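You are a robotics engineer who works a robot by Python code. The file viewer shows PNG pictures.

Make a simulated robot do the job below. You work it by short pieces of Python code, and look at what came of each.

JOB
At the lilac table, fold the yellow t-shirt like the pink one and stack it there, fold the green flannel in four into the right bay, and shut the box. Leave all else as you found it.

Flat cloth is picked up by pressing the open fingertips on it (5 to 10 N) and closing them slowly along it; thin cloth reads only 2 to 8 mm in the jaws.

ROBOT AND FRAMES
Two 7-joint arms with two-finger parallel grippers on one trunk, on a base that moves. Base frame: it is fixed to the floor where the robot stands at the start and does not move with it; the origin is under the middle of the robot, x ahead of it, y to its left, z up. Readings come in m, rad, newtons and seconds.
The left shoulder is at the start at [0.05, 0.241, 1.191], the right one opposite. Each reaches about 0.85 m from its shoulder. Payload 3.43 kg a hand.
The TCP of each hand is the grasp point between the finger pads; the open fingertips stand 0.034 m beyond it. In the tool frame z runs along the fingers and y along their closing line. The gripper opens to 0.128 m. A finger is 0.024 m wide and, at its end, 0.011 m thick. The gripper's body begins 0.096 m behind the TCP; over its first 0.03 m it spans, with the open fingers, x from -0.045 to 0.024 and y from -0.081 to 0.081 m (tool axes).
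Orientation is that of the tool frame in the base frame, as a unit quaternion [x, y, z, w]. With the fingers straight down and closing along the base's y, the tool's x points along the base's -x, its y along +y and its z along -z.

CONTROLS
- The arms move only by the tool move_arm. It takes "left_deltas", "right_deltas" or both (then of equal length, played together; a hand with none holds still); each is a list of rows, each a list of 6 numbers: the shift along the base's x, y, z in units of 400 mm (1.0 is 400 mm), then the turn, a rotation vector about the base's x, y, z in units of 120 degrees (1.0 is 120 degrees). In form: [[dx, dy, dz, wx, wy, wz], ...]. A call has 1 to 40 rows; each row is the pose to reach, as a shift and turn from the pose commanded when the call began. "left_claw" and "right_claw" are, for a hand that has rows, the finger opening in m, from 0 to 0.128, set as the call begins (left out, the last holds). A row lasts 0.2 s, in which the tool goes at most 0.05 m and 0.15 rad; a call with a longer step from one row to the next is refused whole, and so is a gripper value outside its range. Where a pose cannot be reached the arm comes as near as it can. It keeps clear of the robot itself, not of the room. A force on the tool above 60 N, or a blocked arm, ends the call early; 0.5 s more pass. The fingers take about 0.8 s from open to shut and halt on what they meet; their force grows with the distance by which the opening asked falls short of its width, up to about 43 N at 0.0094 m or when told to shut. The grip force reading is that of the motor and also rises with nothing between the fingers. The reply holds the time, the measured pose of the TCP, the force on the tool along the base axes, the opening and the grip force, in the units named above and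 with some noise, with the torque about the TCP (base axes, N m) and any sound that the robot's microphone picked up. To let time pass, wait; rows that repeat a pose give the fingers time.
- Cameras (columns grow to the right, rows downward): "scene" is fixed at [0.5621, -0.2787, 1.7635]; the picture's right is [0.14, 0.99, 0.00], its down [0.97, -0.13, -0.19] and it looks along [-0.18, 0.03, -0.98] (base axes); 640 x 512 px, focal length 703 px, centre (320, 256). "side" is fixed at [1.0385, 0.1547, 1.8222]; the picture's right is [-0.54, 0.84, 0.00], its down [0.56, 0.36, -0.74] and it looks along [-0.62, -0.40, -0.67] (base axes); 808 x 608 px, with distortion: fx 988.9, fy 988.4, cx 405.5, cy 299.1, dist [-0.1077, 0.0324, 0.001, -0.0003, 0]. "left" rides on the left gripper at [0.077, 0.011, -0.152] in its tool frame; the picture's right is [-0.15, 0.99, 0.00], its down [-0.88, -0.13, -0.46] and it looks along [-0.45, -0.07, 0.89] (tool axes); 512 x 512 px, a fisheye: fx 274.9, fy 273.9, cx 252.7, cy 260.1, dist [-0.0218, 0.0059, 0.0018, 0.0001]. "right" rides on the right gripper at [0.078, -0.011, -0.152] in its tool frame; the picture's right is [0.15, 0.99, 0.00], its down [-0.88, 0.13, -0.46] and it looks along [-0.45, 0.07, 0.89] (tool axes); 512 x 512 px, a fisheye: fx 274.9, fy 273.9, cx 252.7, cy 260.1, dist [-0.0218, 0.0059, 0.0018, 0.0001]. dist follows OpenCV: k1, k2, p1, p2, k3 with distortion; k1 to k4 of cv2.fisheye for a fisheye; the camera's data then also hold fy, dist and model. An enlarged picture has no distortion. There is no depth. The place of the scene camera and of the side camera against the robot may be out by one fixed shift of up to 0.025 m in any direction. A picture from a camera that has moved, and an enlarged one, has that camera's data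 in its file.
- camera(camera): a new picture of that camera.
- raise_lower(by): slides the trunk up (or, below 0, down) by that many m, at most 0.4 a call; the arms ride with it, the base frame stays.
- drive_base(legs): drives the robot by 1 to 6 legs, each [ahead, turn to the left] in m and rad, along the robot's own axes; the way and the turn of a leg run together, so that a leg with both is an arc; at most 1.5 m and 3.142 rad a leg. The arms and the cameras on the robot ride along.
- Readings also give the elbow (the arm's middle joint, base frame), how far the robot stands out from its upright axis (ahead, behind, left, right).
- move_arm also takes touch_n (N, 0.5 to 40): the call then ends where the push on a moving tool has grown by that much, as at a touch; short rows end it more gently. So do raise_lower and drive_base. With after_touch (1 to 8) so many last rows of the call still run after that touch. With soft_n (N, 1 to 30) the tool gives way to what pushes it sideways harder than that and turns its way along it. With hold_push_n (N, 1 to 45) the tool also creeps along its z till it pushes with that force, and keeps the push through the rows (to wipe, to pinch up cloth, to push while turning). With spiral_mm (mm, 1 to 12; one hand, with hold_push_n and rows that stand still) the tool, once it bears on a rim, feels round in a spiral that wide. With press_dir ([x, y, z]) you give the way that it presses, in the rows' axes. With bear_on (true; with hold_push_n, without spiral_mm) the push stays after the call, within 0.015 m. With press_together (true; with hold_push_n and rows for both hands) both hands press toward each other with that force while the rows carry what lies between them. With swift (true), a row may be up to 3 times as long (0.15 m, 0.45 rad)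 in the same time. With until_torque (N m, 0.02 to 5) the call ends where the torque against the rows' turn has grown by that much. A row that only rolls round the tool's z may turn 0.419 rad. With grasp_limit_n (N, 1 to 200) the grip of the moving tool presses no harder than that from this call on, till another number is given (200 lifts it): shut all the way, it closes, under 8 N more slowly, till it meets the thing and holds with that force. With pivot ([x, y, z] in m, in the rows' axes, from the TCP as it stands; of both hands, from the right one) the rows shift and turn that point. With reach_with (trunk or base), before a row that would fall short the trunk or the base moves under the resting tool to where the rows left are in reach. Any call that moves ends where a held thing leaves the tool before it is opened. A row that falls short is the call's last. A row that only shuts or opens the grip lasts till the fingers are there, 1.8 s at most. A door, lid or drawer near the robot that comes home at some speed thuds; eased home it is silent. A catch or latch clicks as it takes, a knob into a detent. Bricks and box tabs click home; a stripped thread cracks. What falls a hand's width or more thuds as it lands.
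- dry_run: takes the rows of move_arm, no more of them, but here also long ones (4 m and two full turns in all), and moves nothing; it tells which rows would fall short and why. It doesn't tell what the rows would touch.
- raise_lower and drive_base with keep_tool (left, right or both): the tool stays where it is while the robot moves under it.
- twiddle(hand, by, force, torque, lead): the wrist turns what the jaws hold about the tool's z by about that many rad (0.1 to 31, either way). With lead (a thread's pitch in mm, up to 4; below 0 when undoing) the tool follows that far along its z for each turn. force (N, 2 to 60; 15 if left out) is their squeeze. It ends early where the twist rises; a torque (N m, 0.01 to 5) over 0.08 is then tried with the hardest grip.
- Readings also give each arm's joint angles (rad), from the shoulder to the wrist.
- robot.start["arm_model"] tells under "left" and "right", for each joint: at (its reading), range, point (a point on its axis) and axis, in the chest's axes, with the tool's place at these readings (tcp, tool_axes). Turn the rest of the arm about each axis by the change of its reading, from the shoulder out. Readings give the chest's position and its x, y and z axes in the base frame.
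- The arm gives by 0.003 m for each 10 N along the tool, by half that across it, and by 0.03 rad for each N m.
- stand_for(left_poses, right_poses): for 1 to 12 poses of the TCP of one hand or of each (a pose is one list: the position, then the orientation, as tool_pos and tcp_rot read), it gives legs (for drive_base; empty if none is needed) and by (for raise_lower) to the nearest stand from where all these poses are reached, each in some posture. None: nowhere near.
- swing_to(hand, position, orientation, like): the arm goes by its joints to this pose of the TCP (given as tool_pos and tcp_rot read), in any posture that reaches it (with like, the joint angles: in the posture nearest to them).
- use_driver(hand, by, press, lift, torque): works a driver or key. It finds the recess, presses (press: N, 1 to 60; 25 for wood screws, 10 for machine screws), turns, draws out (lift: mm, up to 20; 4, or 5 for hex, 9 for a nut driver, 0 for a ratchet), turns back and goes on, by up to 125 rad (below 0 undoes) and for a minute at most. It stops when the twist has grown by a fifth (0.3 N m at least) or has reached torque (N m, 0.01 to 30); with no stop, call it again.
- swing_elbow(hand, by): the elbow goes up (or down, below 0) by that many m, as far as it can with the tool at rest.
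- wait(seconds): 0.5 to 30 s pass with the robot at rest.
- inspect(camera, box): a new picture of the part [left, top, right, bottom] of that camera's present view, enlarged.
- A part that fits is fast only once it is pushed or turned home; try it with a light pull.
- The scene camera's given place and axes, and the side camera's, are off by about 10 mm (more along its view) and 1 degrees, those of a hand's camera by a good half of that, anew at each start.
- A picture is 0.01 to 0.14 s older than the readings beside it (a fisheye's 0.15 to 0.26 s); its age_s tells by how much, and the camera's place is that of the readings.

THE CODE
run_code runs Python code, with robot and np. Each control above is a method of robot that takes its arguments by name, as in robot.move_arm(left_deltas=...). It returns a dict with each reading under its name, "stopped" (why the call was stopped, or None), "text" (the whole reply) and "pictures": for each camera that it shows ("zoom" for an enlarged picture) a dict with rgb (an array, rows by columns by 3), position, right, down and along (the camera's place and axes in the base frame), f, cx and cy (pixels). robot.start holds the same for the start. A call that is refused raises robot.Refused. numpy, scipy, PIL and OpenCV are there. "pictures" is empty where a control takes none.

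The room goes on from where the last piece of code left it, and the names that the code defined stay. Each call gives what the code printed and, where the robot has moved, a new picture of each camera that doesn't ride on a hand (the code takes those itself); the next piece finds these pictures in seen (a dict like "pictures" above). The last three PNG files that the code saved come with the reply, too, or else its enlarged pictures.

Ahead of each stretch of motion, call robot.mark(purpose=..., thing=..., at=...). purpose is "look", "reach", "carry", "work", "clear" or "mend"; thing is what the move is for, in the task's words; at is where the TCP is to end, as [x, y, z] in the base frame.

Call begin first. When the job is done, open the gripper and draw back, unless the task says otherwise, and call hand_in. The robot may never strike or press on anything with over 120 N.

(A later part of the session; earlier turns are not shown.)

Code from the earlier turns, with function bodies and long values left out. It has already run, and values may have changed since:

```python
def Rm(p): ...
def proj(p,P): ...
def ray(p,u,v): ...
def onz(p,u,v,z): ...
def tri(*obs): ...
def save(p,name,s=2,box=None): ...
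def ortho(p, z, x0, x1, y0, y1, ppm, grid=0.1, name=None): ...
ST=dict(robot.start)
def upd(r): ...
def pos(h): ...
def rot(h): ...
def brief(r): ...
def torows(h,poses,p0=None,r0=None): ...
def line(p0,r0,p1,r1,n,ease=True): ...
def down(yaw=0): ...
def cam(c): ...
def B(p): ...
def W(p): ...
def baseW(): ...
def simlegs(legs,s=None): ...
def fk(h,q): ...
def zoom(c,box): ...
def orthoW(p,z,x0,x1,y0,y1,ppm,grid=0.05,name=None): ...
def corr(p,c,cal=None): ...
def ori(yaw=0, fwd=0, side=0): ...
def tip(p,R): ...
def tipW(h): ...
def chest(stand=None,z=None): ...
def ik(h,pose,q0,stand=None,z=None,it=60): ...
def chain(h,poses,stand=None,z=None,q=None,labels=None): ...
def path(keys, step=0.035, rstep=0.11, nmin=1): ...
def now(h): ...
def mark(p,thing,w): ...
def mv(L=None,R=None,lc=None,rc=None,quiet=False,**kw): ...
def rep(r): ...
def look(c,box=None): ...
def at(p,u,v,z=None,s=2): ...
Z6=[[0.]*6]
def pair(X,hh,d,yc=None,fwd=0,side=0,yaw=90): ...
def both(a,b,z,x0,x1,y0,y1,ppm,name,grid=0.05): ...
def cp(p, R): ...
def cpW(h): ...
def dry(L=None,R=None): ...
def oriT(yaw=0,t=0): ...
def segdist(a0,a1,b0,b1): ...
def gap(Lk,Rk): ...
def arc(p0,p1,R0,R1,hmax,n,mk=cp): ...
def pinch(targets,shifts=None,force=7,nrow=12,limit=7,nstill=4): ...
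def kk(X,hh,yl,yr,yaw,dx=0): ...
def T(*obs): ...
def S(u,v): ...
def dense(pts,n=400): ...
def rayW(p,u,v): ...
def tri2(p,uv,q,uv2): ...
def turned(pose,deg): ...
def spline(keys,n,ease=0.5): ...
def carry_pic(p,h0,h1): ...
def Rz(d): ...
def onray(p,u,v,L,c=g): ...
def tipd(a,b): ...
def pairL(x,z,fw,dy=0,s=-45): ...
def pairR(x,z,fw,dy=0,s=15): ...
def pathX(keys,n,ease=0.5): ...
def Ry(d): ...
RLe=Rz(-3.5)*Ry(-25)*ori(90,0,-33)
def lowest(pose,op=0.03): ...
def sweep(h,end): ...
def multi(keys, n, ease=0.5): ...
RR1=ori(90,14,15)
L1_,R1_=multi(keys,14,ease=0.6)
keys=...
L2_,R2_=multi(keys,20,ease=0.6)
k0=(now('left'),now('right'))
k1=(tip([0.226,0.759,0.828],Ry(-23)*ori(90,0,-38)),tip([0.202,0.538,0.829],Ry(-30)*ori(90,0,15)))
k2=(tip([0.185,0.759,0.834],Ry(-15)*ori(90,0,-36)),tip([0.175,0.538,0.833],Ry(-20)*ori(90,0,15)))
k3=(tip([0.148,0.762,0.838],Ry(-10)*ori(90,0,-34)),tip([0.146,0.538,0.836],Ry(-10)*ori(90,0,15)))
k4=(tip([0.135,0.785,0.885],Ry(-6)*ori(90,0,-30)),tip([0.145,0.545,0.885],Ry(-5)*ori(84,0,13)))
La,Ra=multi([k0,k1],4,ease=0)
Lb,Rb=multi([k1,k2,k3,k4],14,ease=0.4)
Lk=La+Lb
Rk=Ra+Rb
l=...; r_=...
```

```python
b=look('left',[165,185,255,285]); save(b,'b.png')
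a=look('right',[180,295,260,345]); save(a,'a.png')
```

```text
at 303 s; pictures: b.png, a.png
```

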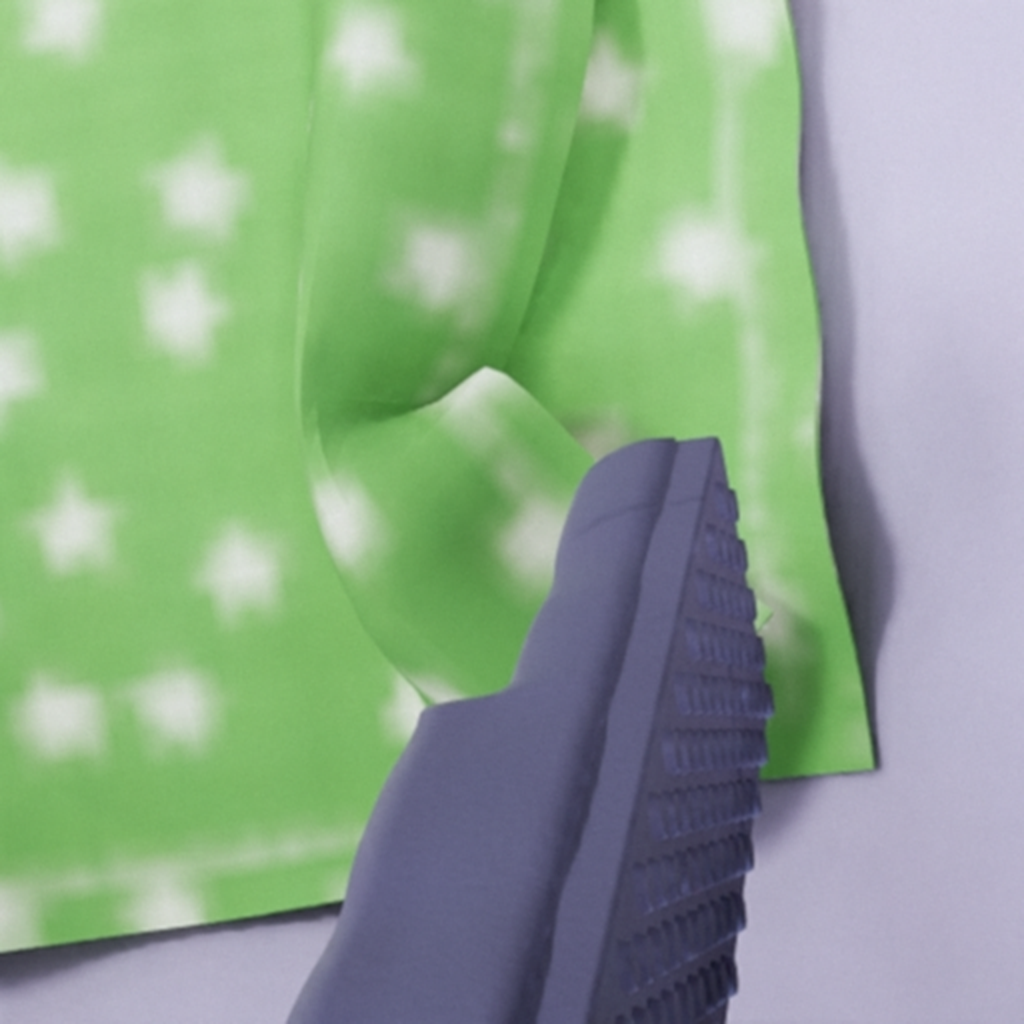

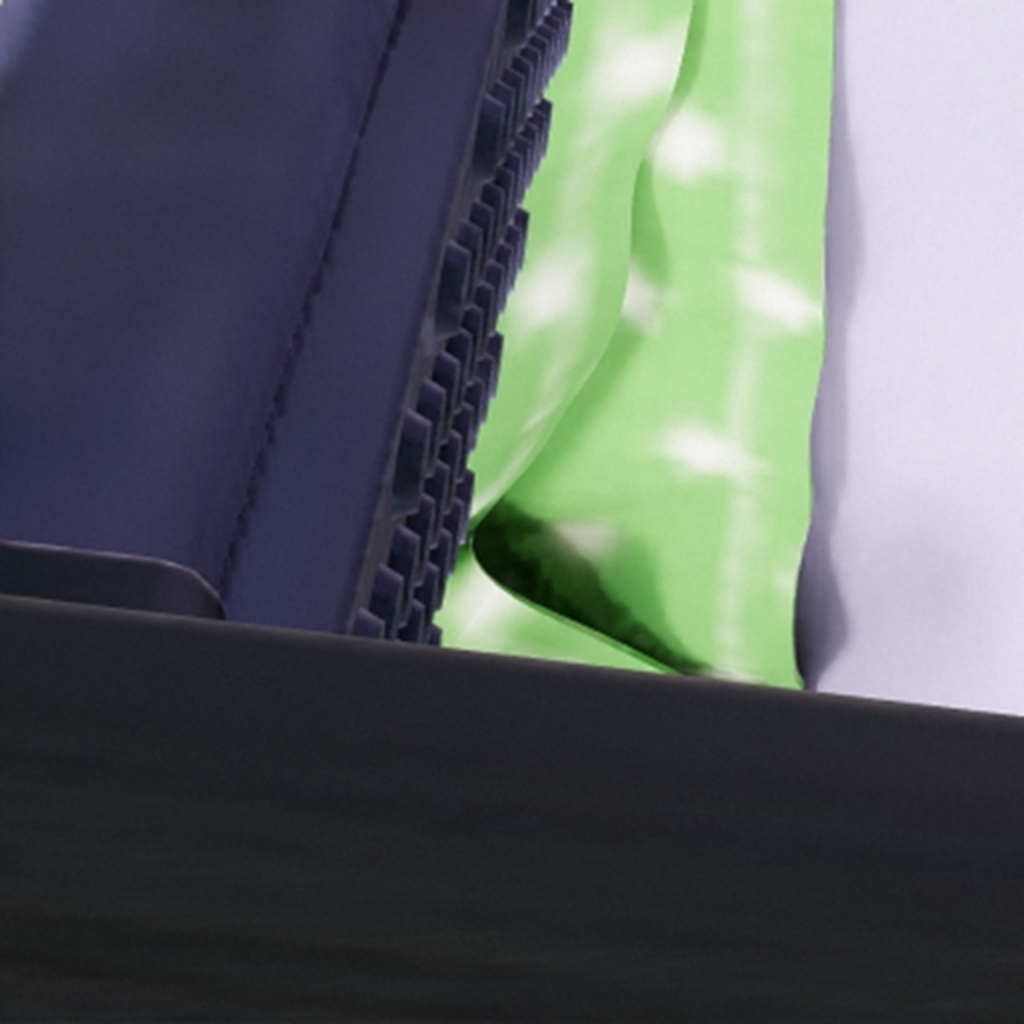

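```python
print('apex',T((b,487,368),(a,472,545)))
print('edge star',T((b,437,265),(a,545,298)))
print('lower star',T((b,705,258),(a,705,452)))
for uv in [(315,100),(300,350),(315,480),(430,700),(772,612)]: print(uv,at(b,*uv,0.81).round(3),at(b,*uv,0.82).round(3))
# height of top layer from stars seen by both cameras
print(T((l,348,217),(r_,362,441)),T((l,341,239),(r_,353,461)),T((l,334,191),(r_,338,404)),T((l,380,184),(r_,397,404)))
```

```text
apex (array([0.2004, 0.7499, 0.8125]), [0.0013, 0.0013])
edge star (array([0.2032, 0.7323, 0.7926]), [0.0067, 0.0067])
lower star (array([0.1754, 0.7397, 0.804 ]), [0.0004, 0.0004])
(315, 100) [0.216 0.716 0.81 ] [0.212 0.72  0.82 ]
(300, 350) [0.221 0.744 0.81 ] [0.217 0.746 0.82 ]
(315, 480) [0.221 0.759 0.81 ] [0.217 0.761 0.82 ]
(430, 700) [0.211 0.785 0.81 ] [0.207 0.786 0.82 ]
(772, 612) [0.171 0.781 0.81 ] [0.169 0.782 0.82 ]
(array([0.2335, 0.5867, 0.8042]), [0.0004, 0.0004]) (array([0.2407, 0.6017, 0.8019]), [0.0003, 0.0003]) (array([0.2426, 0.5621, 0.8082]), [0.0001, 0.0001]) (array([0.2115, 0.5637, 0.8021]), [0.0005, 0.0005])
at 303 s; pictures: none, as the robot has not moved
```

```python
RM=ori(0,3,0); M=np.array([0.229,0.666])
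Lt=tip([0.10,0.865,0.95],ori(90,8,-25))
Rk=spline([now('right'),tip([0.19,0.61,0.885],ori(40,4,6)),tip([M[0],M[1],0.85],RM)],16)
Lk=line(*now('left'),*Lt,10); Lk+= [Lk[-1]]*6
print(np.round(gap(Lk,Rk),2)); chain('right',Rk[-1:]+[tip([M[0],M[1],0.803],RM),tip([M[0],M[1],0.98],RM)])
if dry(Lk,Rk):
    mark('reach','green flannel',[M[0],M[1],0.804])
    mv(Lk,Rk,rc=0.066)
    l=look('left'); r_=look('right'); save(r_,'r.png')
    both(l,r_,0.805,0.08,0.38,0.48,0.83,2000,'o.png')
```

```text
[0.27 0.27 0.27 0.27 0.28 0.28 0.28 0.28 0.28 0.28 0.27 0.26 0.26 0.26 0.25 0.25]
r 0 [ 1.36 -0.14 -1.51  1.15  1.29 -1.57  1.65] err 0.000 elbow [0.22 0.37 1.13]
r 1 [ 1.32 -0.15 -1.61  1.09  1.29 -1.46  1.63] err 0.000 elbow [0.21 0.37 1.11]
r 2 [ 1.75 -0.14 -1.61  1.16  1.71 -1.59  1.65] err 0.000 elbow [0.22 0.37 1.24]
dry: every row is in reach
t 306.3 stopped None base [-0.171  0.407 20.817] chest z 1.1892
   left tip [0.0993 0.8645 0.9492] F [-0.1  1.5  0.8] w 0.0359 g 0.1 q [ 1.77  1.37 -1.79  1.75  2.04 -1.39  1.57]
   right tip [0.228  0.6665 0.85  ] F [-0.7 -1.1  1.8] w 0.0659 g 0.1 q [ 1.2  -0.17 -1.28  1.14  1.03 -1.72  1.58]
   * left joints allow a turn about the tool's z of [4.538, -1.396]
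   * right joints allow a turn about the tool's z of [1.571, -4.538]
at 306 s; pictures: scene, side, r.png, o.png
```

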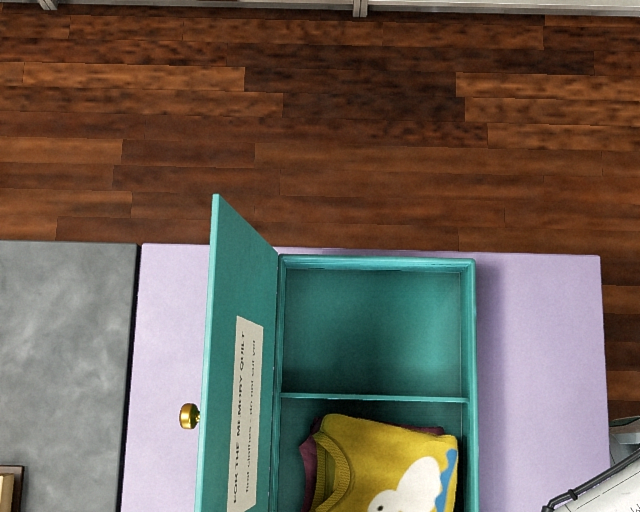

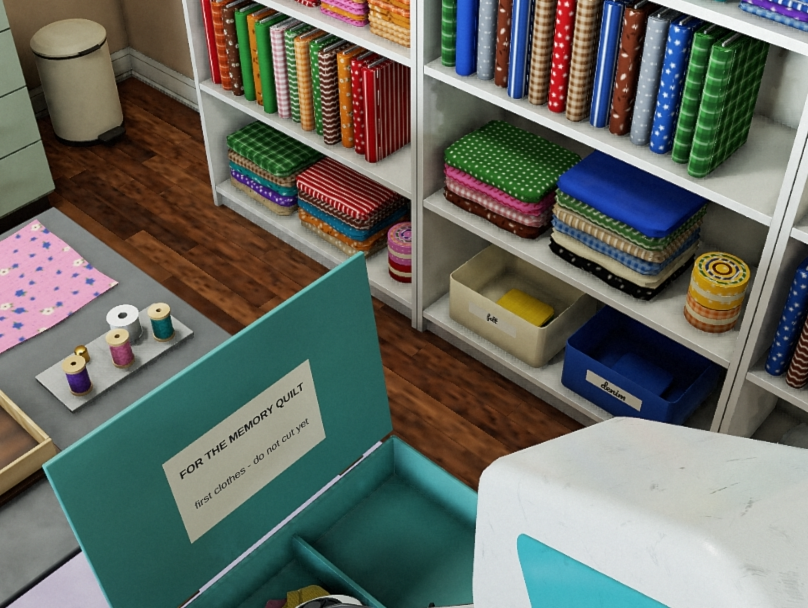

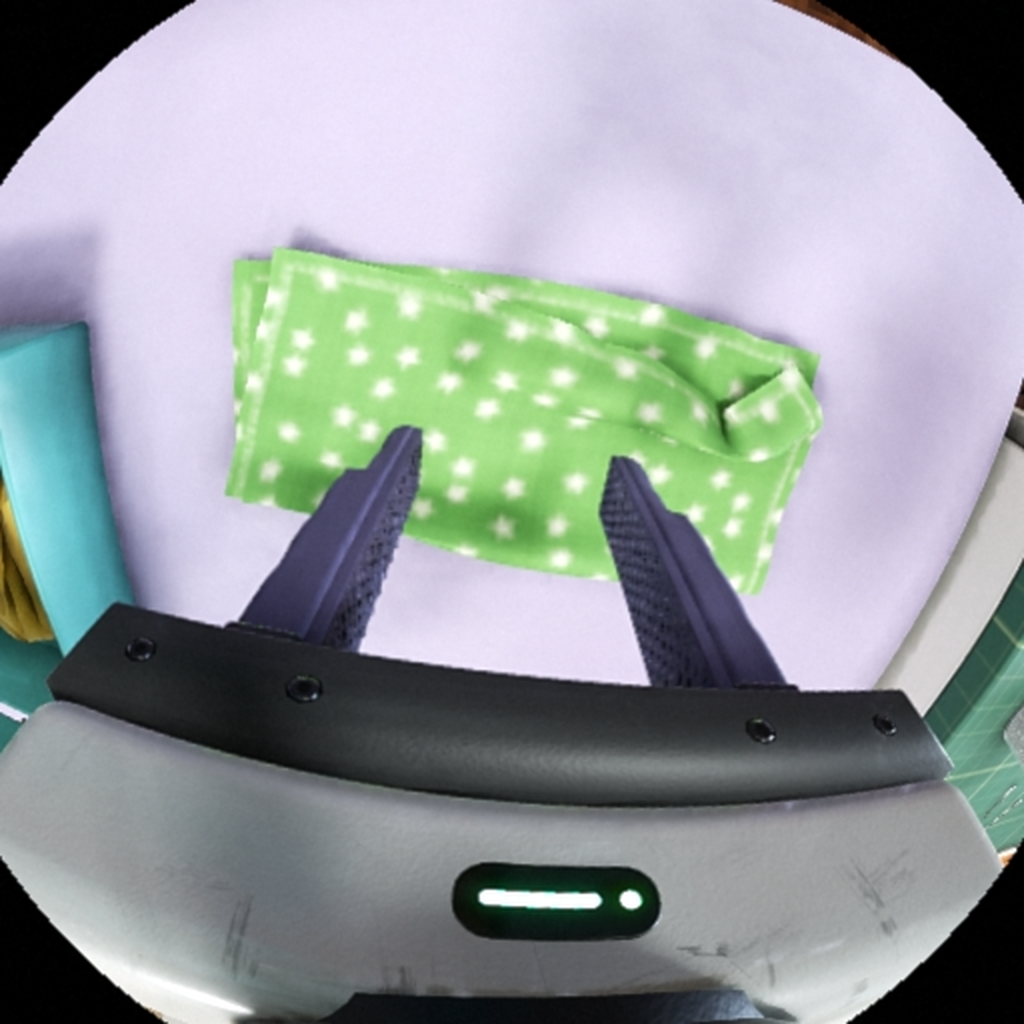

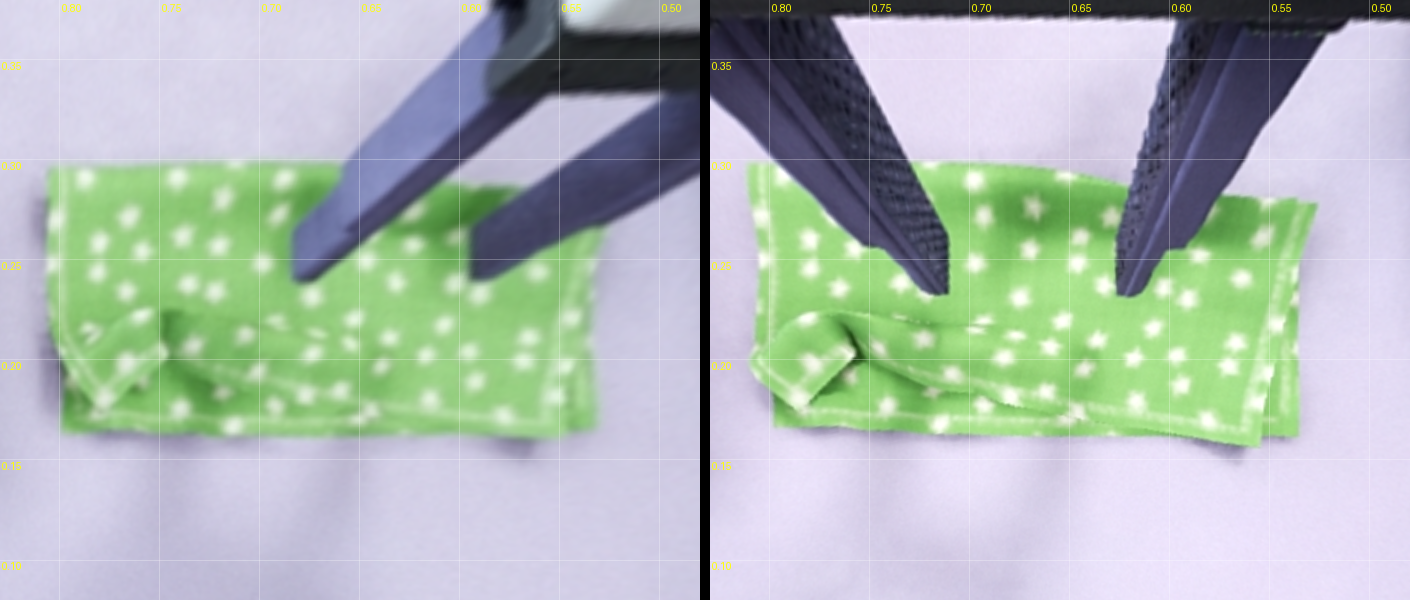

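```python
pinch({'right':tip([0.2305,0.6675,0.811],RM)},force=9,nrow=16,limit=7,nstill=5)
a=look('right',[130,130,400,330]); save(a,'a.png')
save(look('left'),'l.png')
```

```text
pressed None {'right': (array([0.2197, 0.6669, 0.802 ]), [-0.7, -1.4, 6.4])}
t 315.8 stopped None base [-0.171  0.407 20.817] chest z 1.1892
   left tip [0.0992 0.8643 0.9494] F [-0.4  0.9  1.6] w 0.0359 g 0.0 q [ 1.77  1.37 -1.79  1.75  2.04 -1.39  1.57]
   right tip [0.2308 0.6683 0.8026] F [ 1.3 -1.1  8.1] w 0.0137 g 5.2 q [ 1.12 -0.18 -1.32  1.08  0.97 -1.63  1.54]
   * left_mean force [0.75, 0.28, 1.67]
   * right_mean force [-1.19, -1.13, 9.0]
   * right joints allow a turn about the tool's z of [1.571, -4.538]
{'right': array([0.2188, 0.6682, 0.802 ])}
at 316 s; pictures: scene, side, a.png, l.png
```

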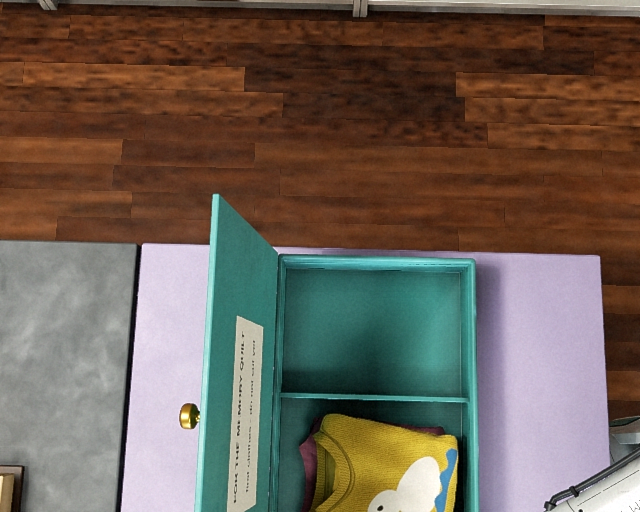

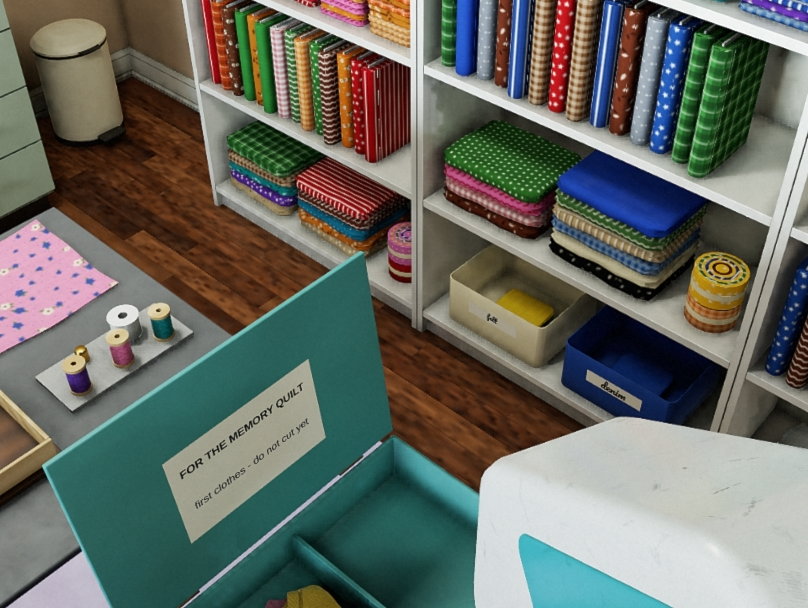

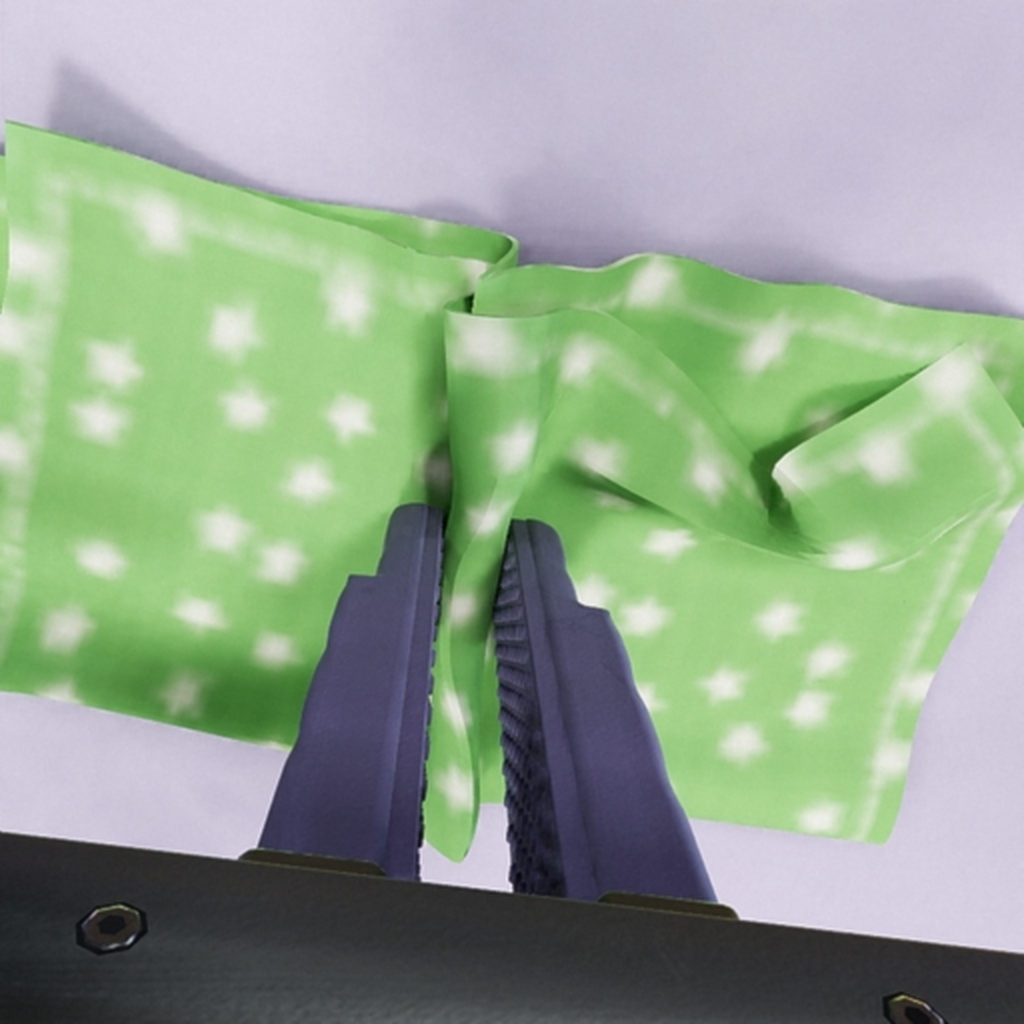

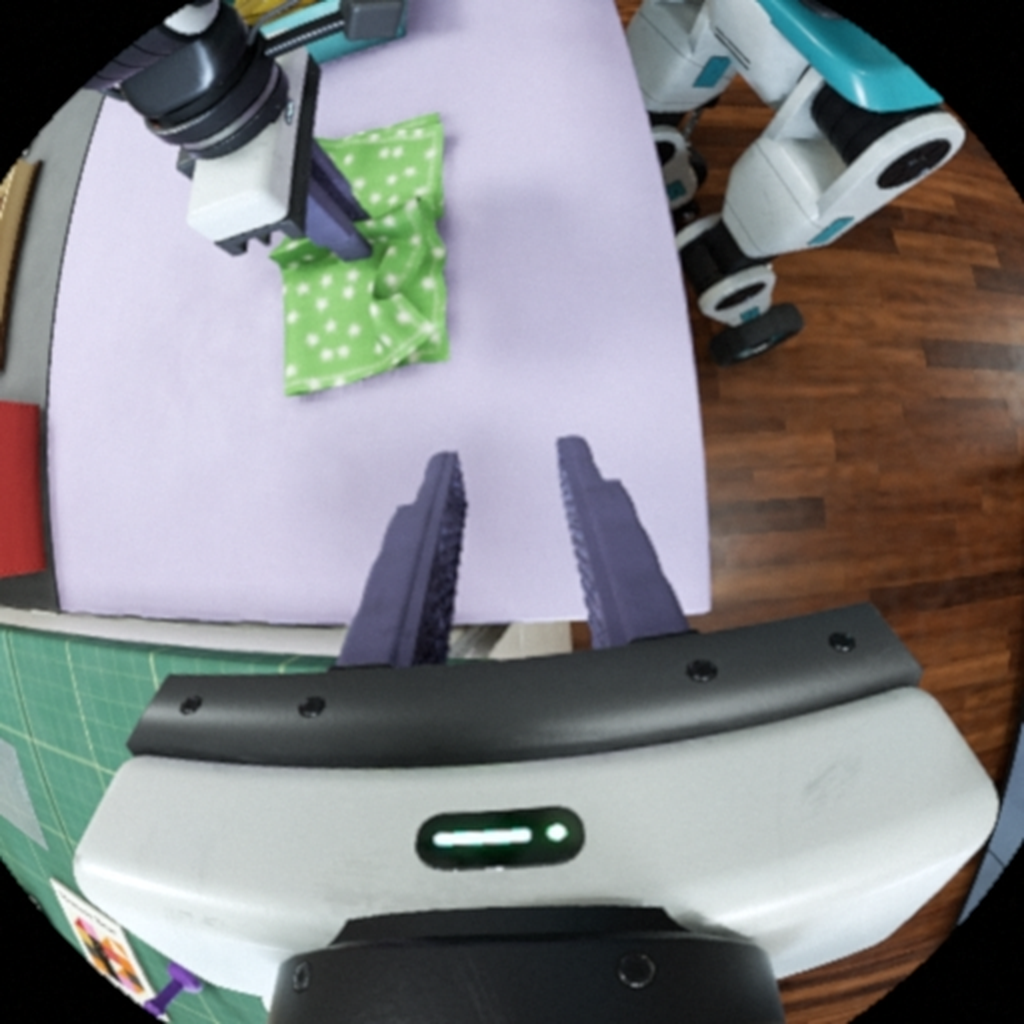

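```python
r=robot.move_arm(right_deltas=Z6*4,right_claw=0.0,grasp_limit_n=28,hold_push_n=6,press_dir=[0,0,-1]); upd(r); rep(r)
if ST['right_width']>0.0045:
    mark('work','green flannel',[0.23,0.665,0.95])
    Rk=line(*now('right'),*tip([0.229,0.664,0.95],ori(0,2,0)),14)
    mv(None,Rk)
a=look('right',[130,130,400,330]); save(a,'a.png')
b=look('left',[100,20,260,200]); save(b,'b.png')
```

```text
t 316.8 stopped None base [-0.171  0.407 20.817] chest z 1.1892
   left tip [0.0991 0.8644 0.9494] F [-0.3  0.8  1.8] w 0.0359 g 0.0 q [ 1.77  1.37 -1.79  1.75  2.04 -1.39  1.57]
   right tip [0.2307 0.6682 0.8034] F [ 0.8 -0.9  4.5] w 0.0105 g 23.4 q [ 1.12 -0.18 -1.32  1.08  0.97 -1.63  1.54]
   * left_mean force [0.8, 0.29, 1.67]
   * right_mean force [-1.02, -0.77, 6.71]
   * right joints allow a turn about the tool's z of [1.571, -4.538]
t 320.1 stopped None base [-0.171  0.407 20.817] chest z 1.1891
   left tip [0.0995 0.8643 0.9496] F [ 0.7  0.8 -0.1] w 0.0359 g 0.0 q [ 1.77  1.37 -1.79  1.75  2.04 -1.39  1.57]
   right tip [0.2297 0.6632 0.9468] F [ 0.8 -1.6 -1.7] w 0.0031 g 26.5 q [ 1.46 -0.14 -1.31  1.18  1.32 -1.78  1.64]
   * right joints allow a turn about the tool's z of [1.396, -4.538]
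at 321 s; pictures: scene, side, a.png, b.png
```

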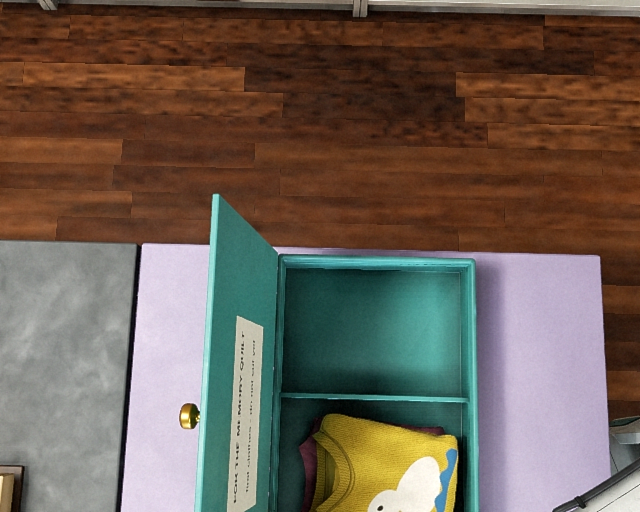

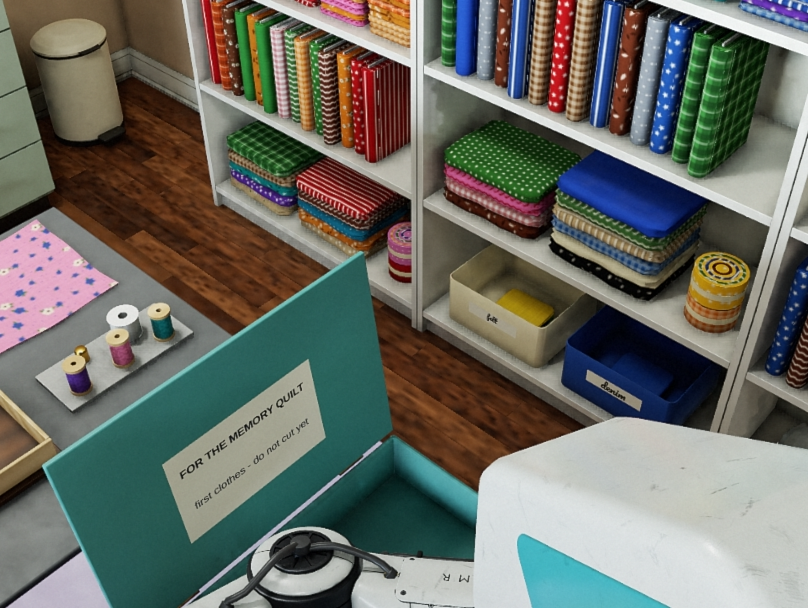

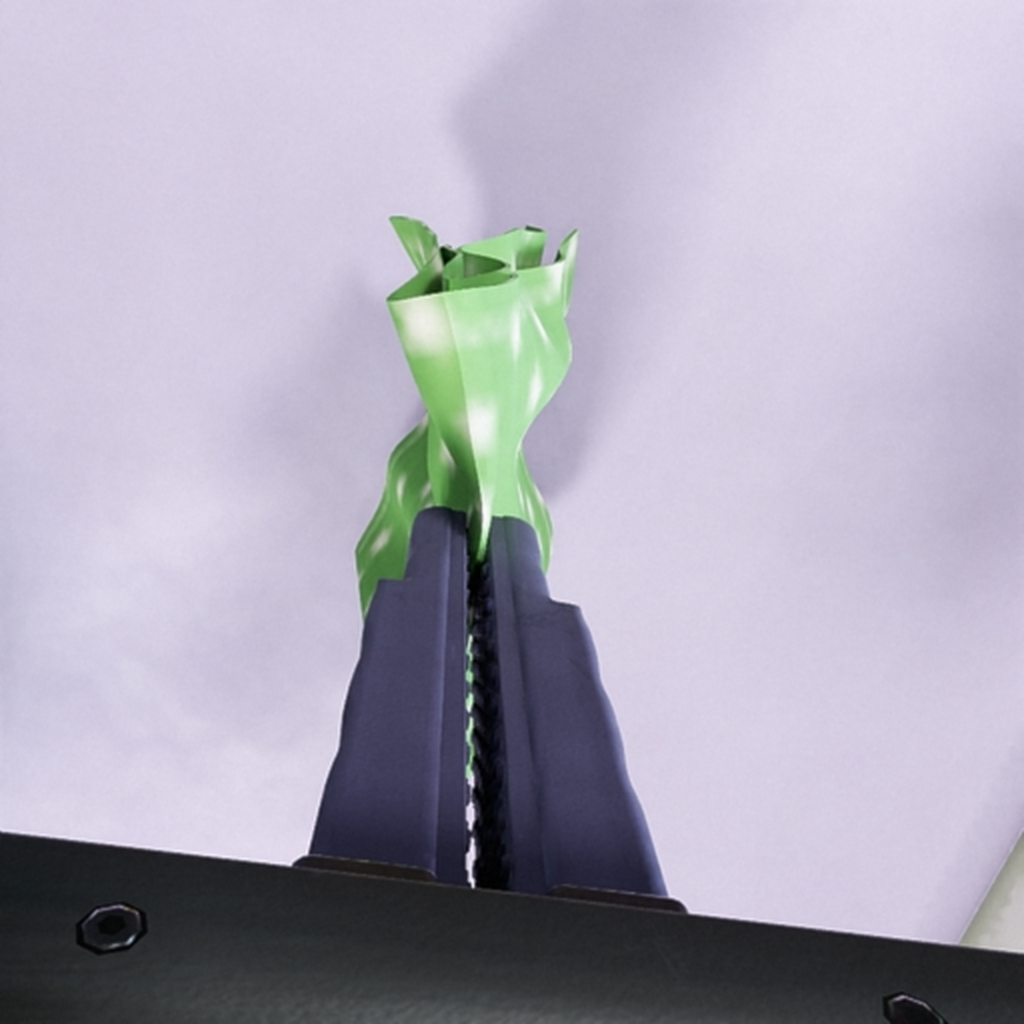

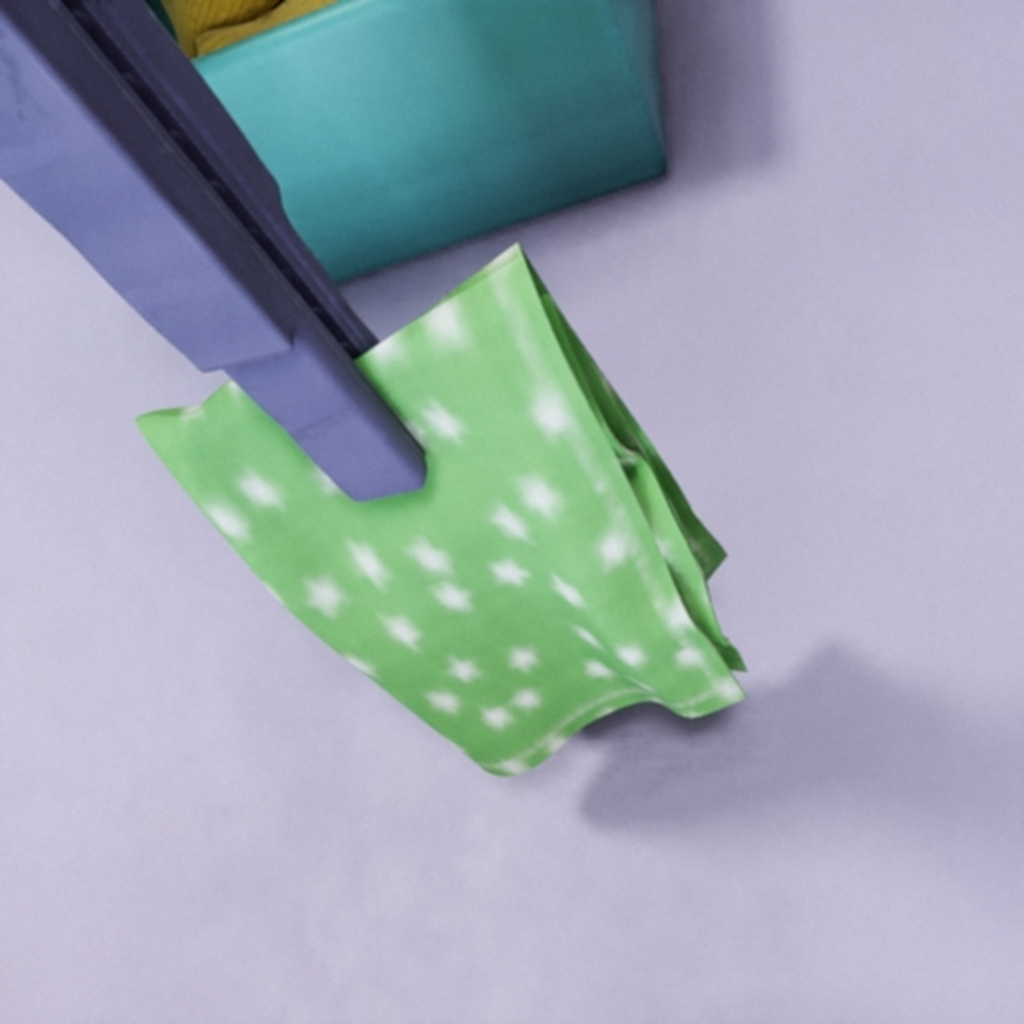

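```python
a=look('right',[215,130,305,220]); save(a,'a.png')
b=look('left',[165,50,235,160]); save(b,'b.png')
```

```text
at 321 s; pictures: a.png, b.png
```

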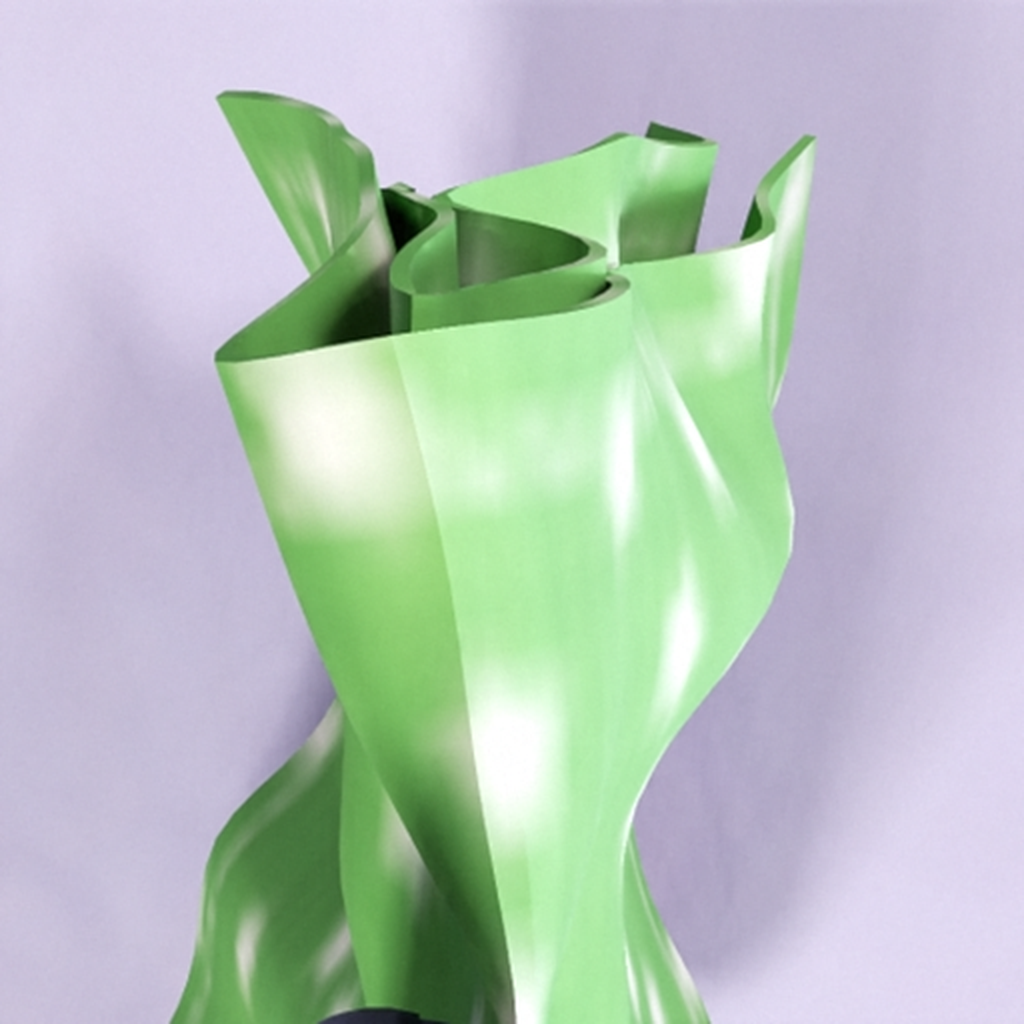

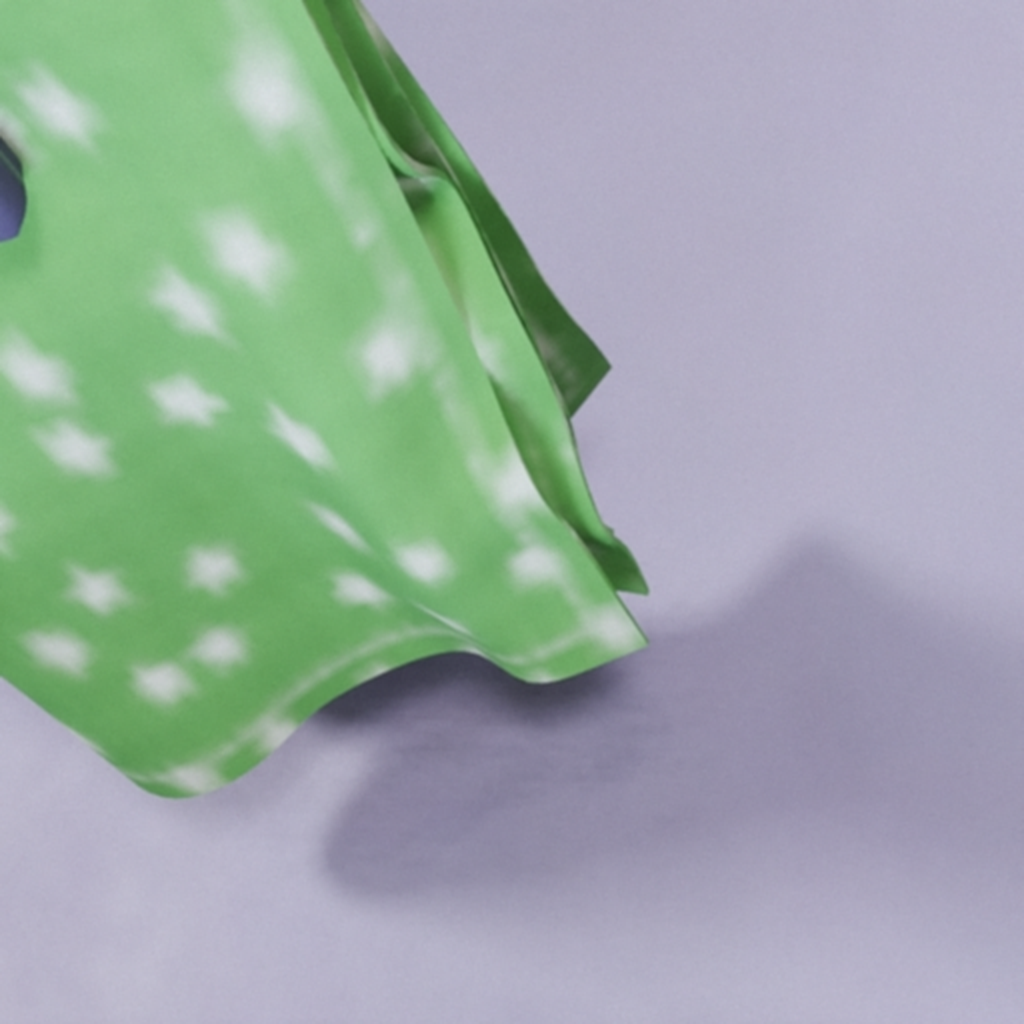

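```python
print('D',T((a,812,137),(b,648,644)))
print('A',T((a,652,124),(b,648,593)))
print('C',T((a,218,96),(b,610,367)))
print('B?',T((a,410,185),(b,612,532)))
print('inner apex',T((a,400,280),(b,440,175)),T((a,605,255),(b,410,190)))
l=look('left'); r_=look('right')
print('top open end',T((l,2*198.5,2*62.5),(a,218,358)) )
b2=look('left',[100,20,260,200])
print('top open end',T((b2,518,243),(a,218,358)))
for z in (0.83,0.84,0.85): print(at(b2,500,775,z))
for z in (0.96,0.97,0.98): print(at(b2,137,418,z))
```

```text
D (array([0.1629, 0.6861, 0.8415]), [0.0002, 0.0002])
A (array([0.1643, 0.6715, 0.834 ]), [0.0, 0.0])
C (array([0.1673, 0.6298, 0.8392]), [0.0001, 0.0001])
B? (array([0.1746, 0.6491, 0.8209]), [0.0008, 0.0008])
inner apex (array([0.1724, 0.6492, 0.9087]), [0.0021, 0.0021]) (array([0.1691, 0.6637, 0.9239]), [0.0003, 0.0003])
top open end (array([0.1769, 0.6328, 0.8829]), [0.0084, 0.0084])
top open end (array([0.1748, 0.6408, 0.9619]), [0.0001, 0.0001])
[0.2791 0.6929 0.83  ]
[0.2724 0.6984 0.84  ]
[0.2658 0.7039 0.85  ]
[0.294  0.6533 0.96  ]
[0.2822 0.6646 0.97  ]
[0.2705 0.6759 0.98  ]
at 321 s; pictures: 422_zoom.png
```

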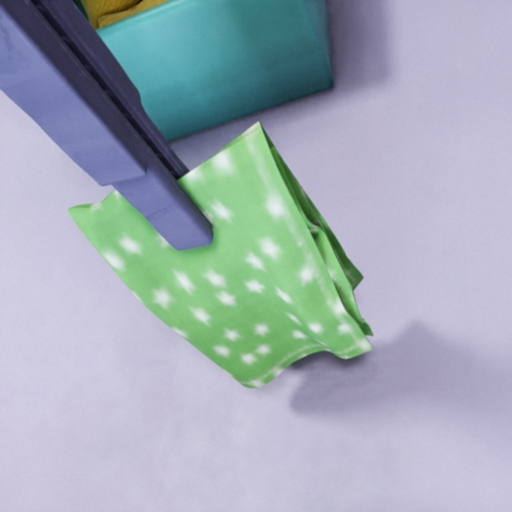

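```python
mark('carry','green flannel',[0.395,0.123,0.935])
r=robot.drive_base(legs=[[0.0,float(np.radians(-21))]]); upd(r); rep(r)
s=look('scene',[260,235,500,427]); save(s,'s.png')
orthoW(s,0.805,0.17,0.49,0.0,0.25,2500,0.02,'o.png')
save(look('right'),'r.png')
```

```text
t 322.6 stopped None base [-0.169  0.407 -0.382] chest z 1.1891
   left tip [0.244  0.7378 0.9495] F [0.7 2.9 0.8] w 0.0359 g 0.1 q [ 1.77  1.37 -1.79  1.75  2.04 -1.39  1.57]
   right tip [0.2938 0.504  0.9471] F [-0.6 -1.3 -1.3] w 0.0031 g 26.3 q [ 1.46 -0.14 -1.31  1.18  1.32 -1.78  1.64]
at 324 s; pictures: scene, side, s.png, o.png, r.png
```

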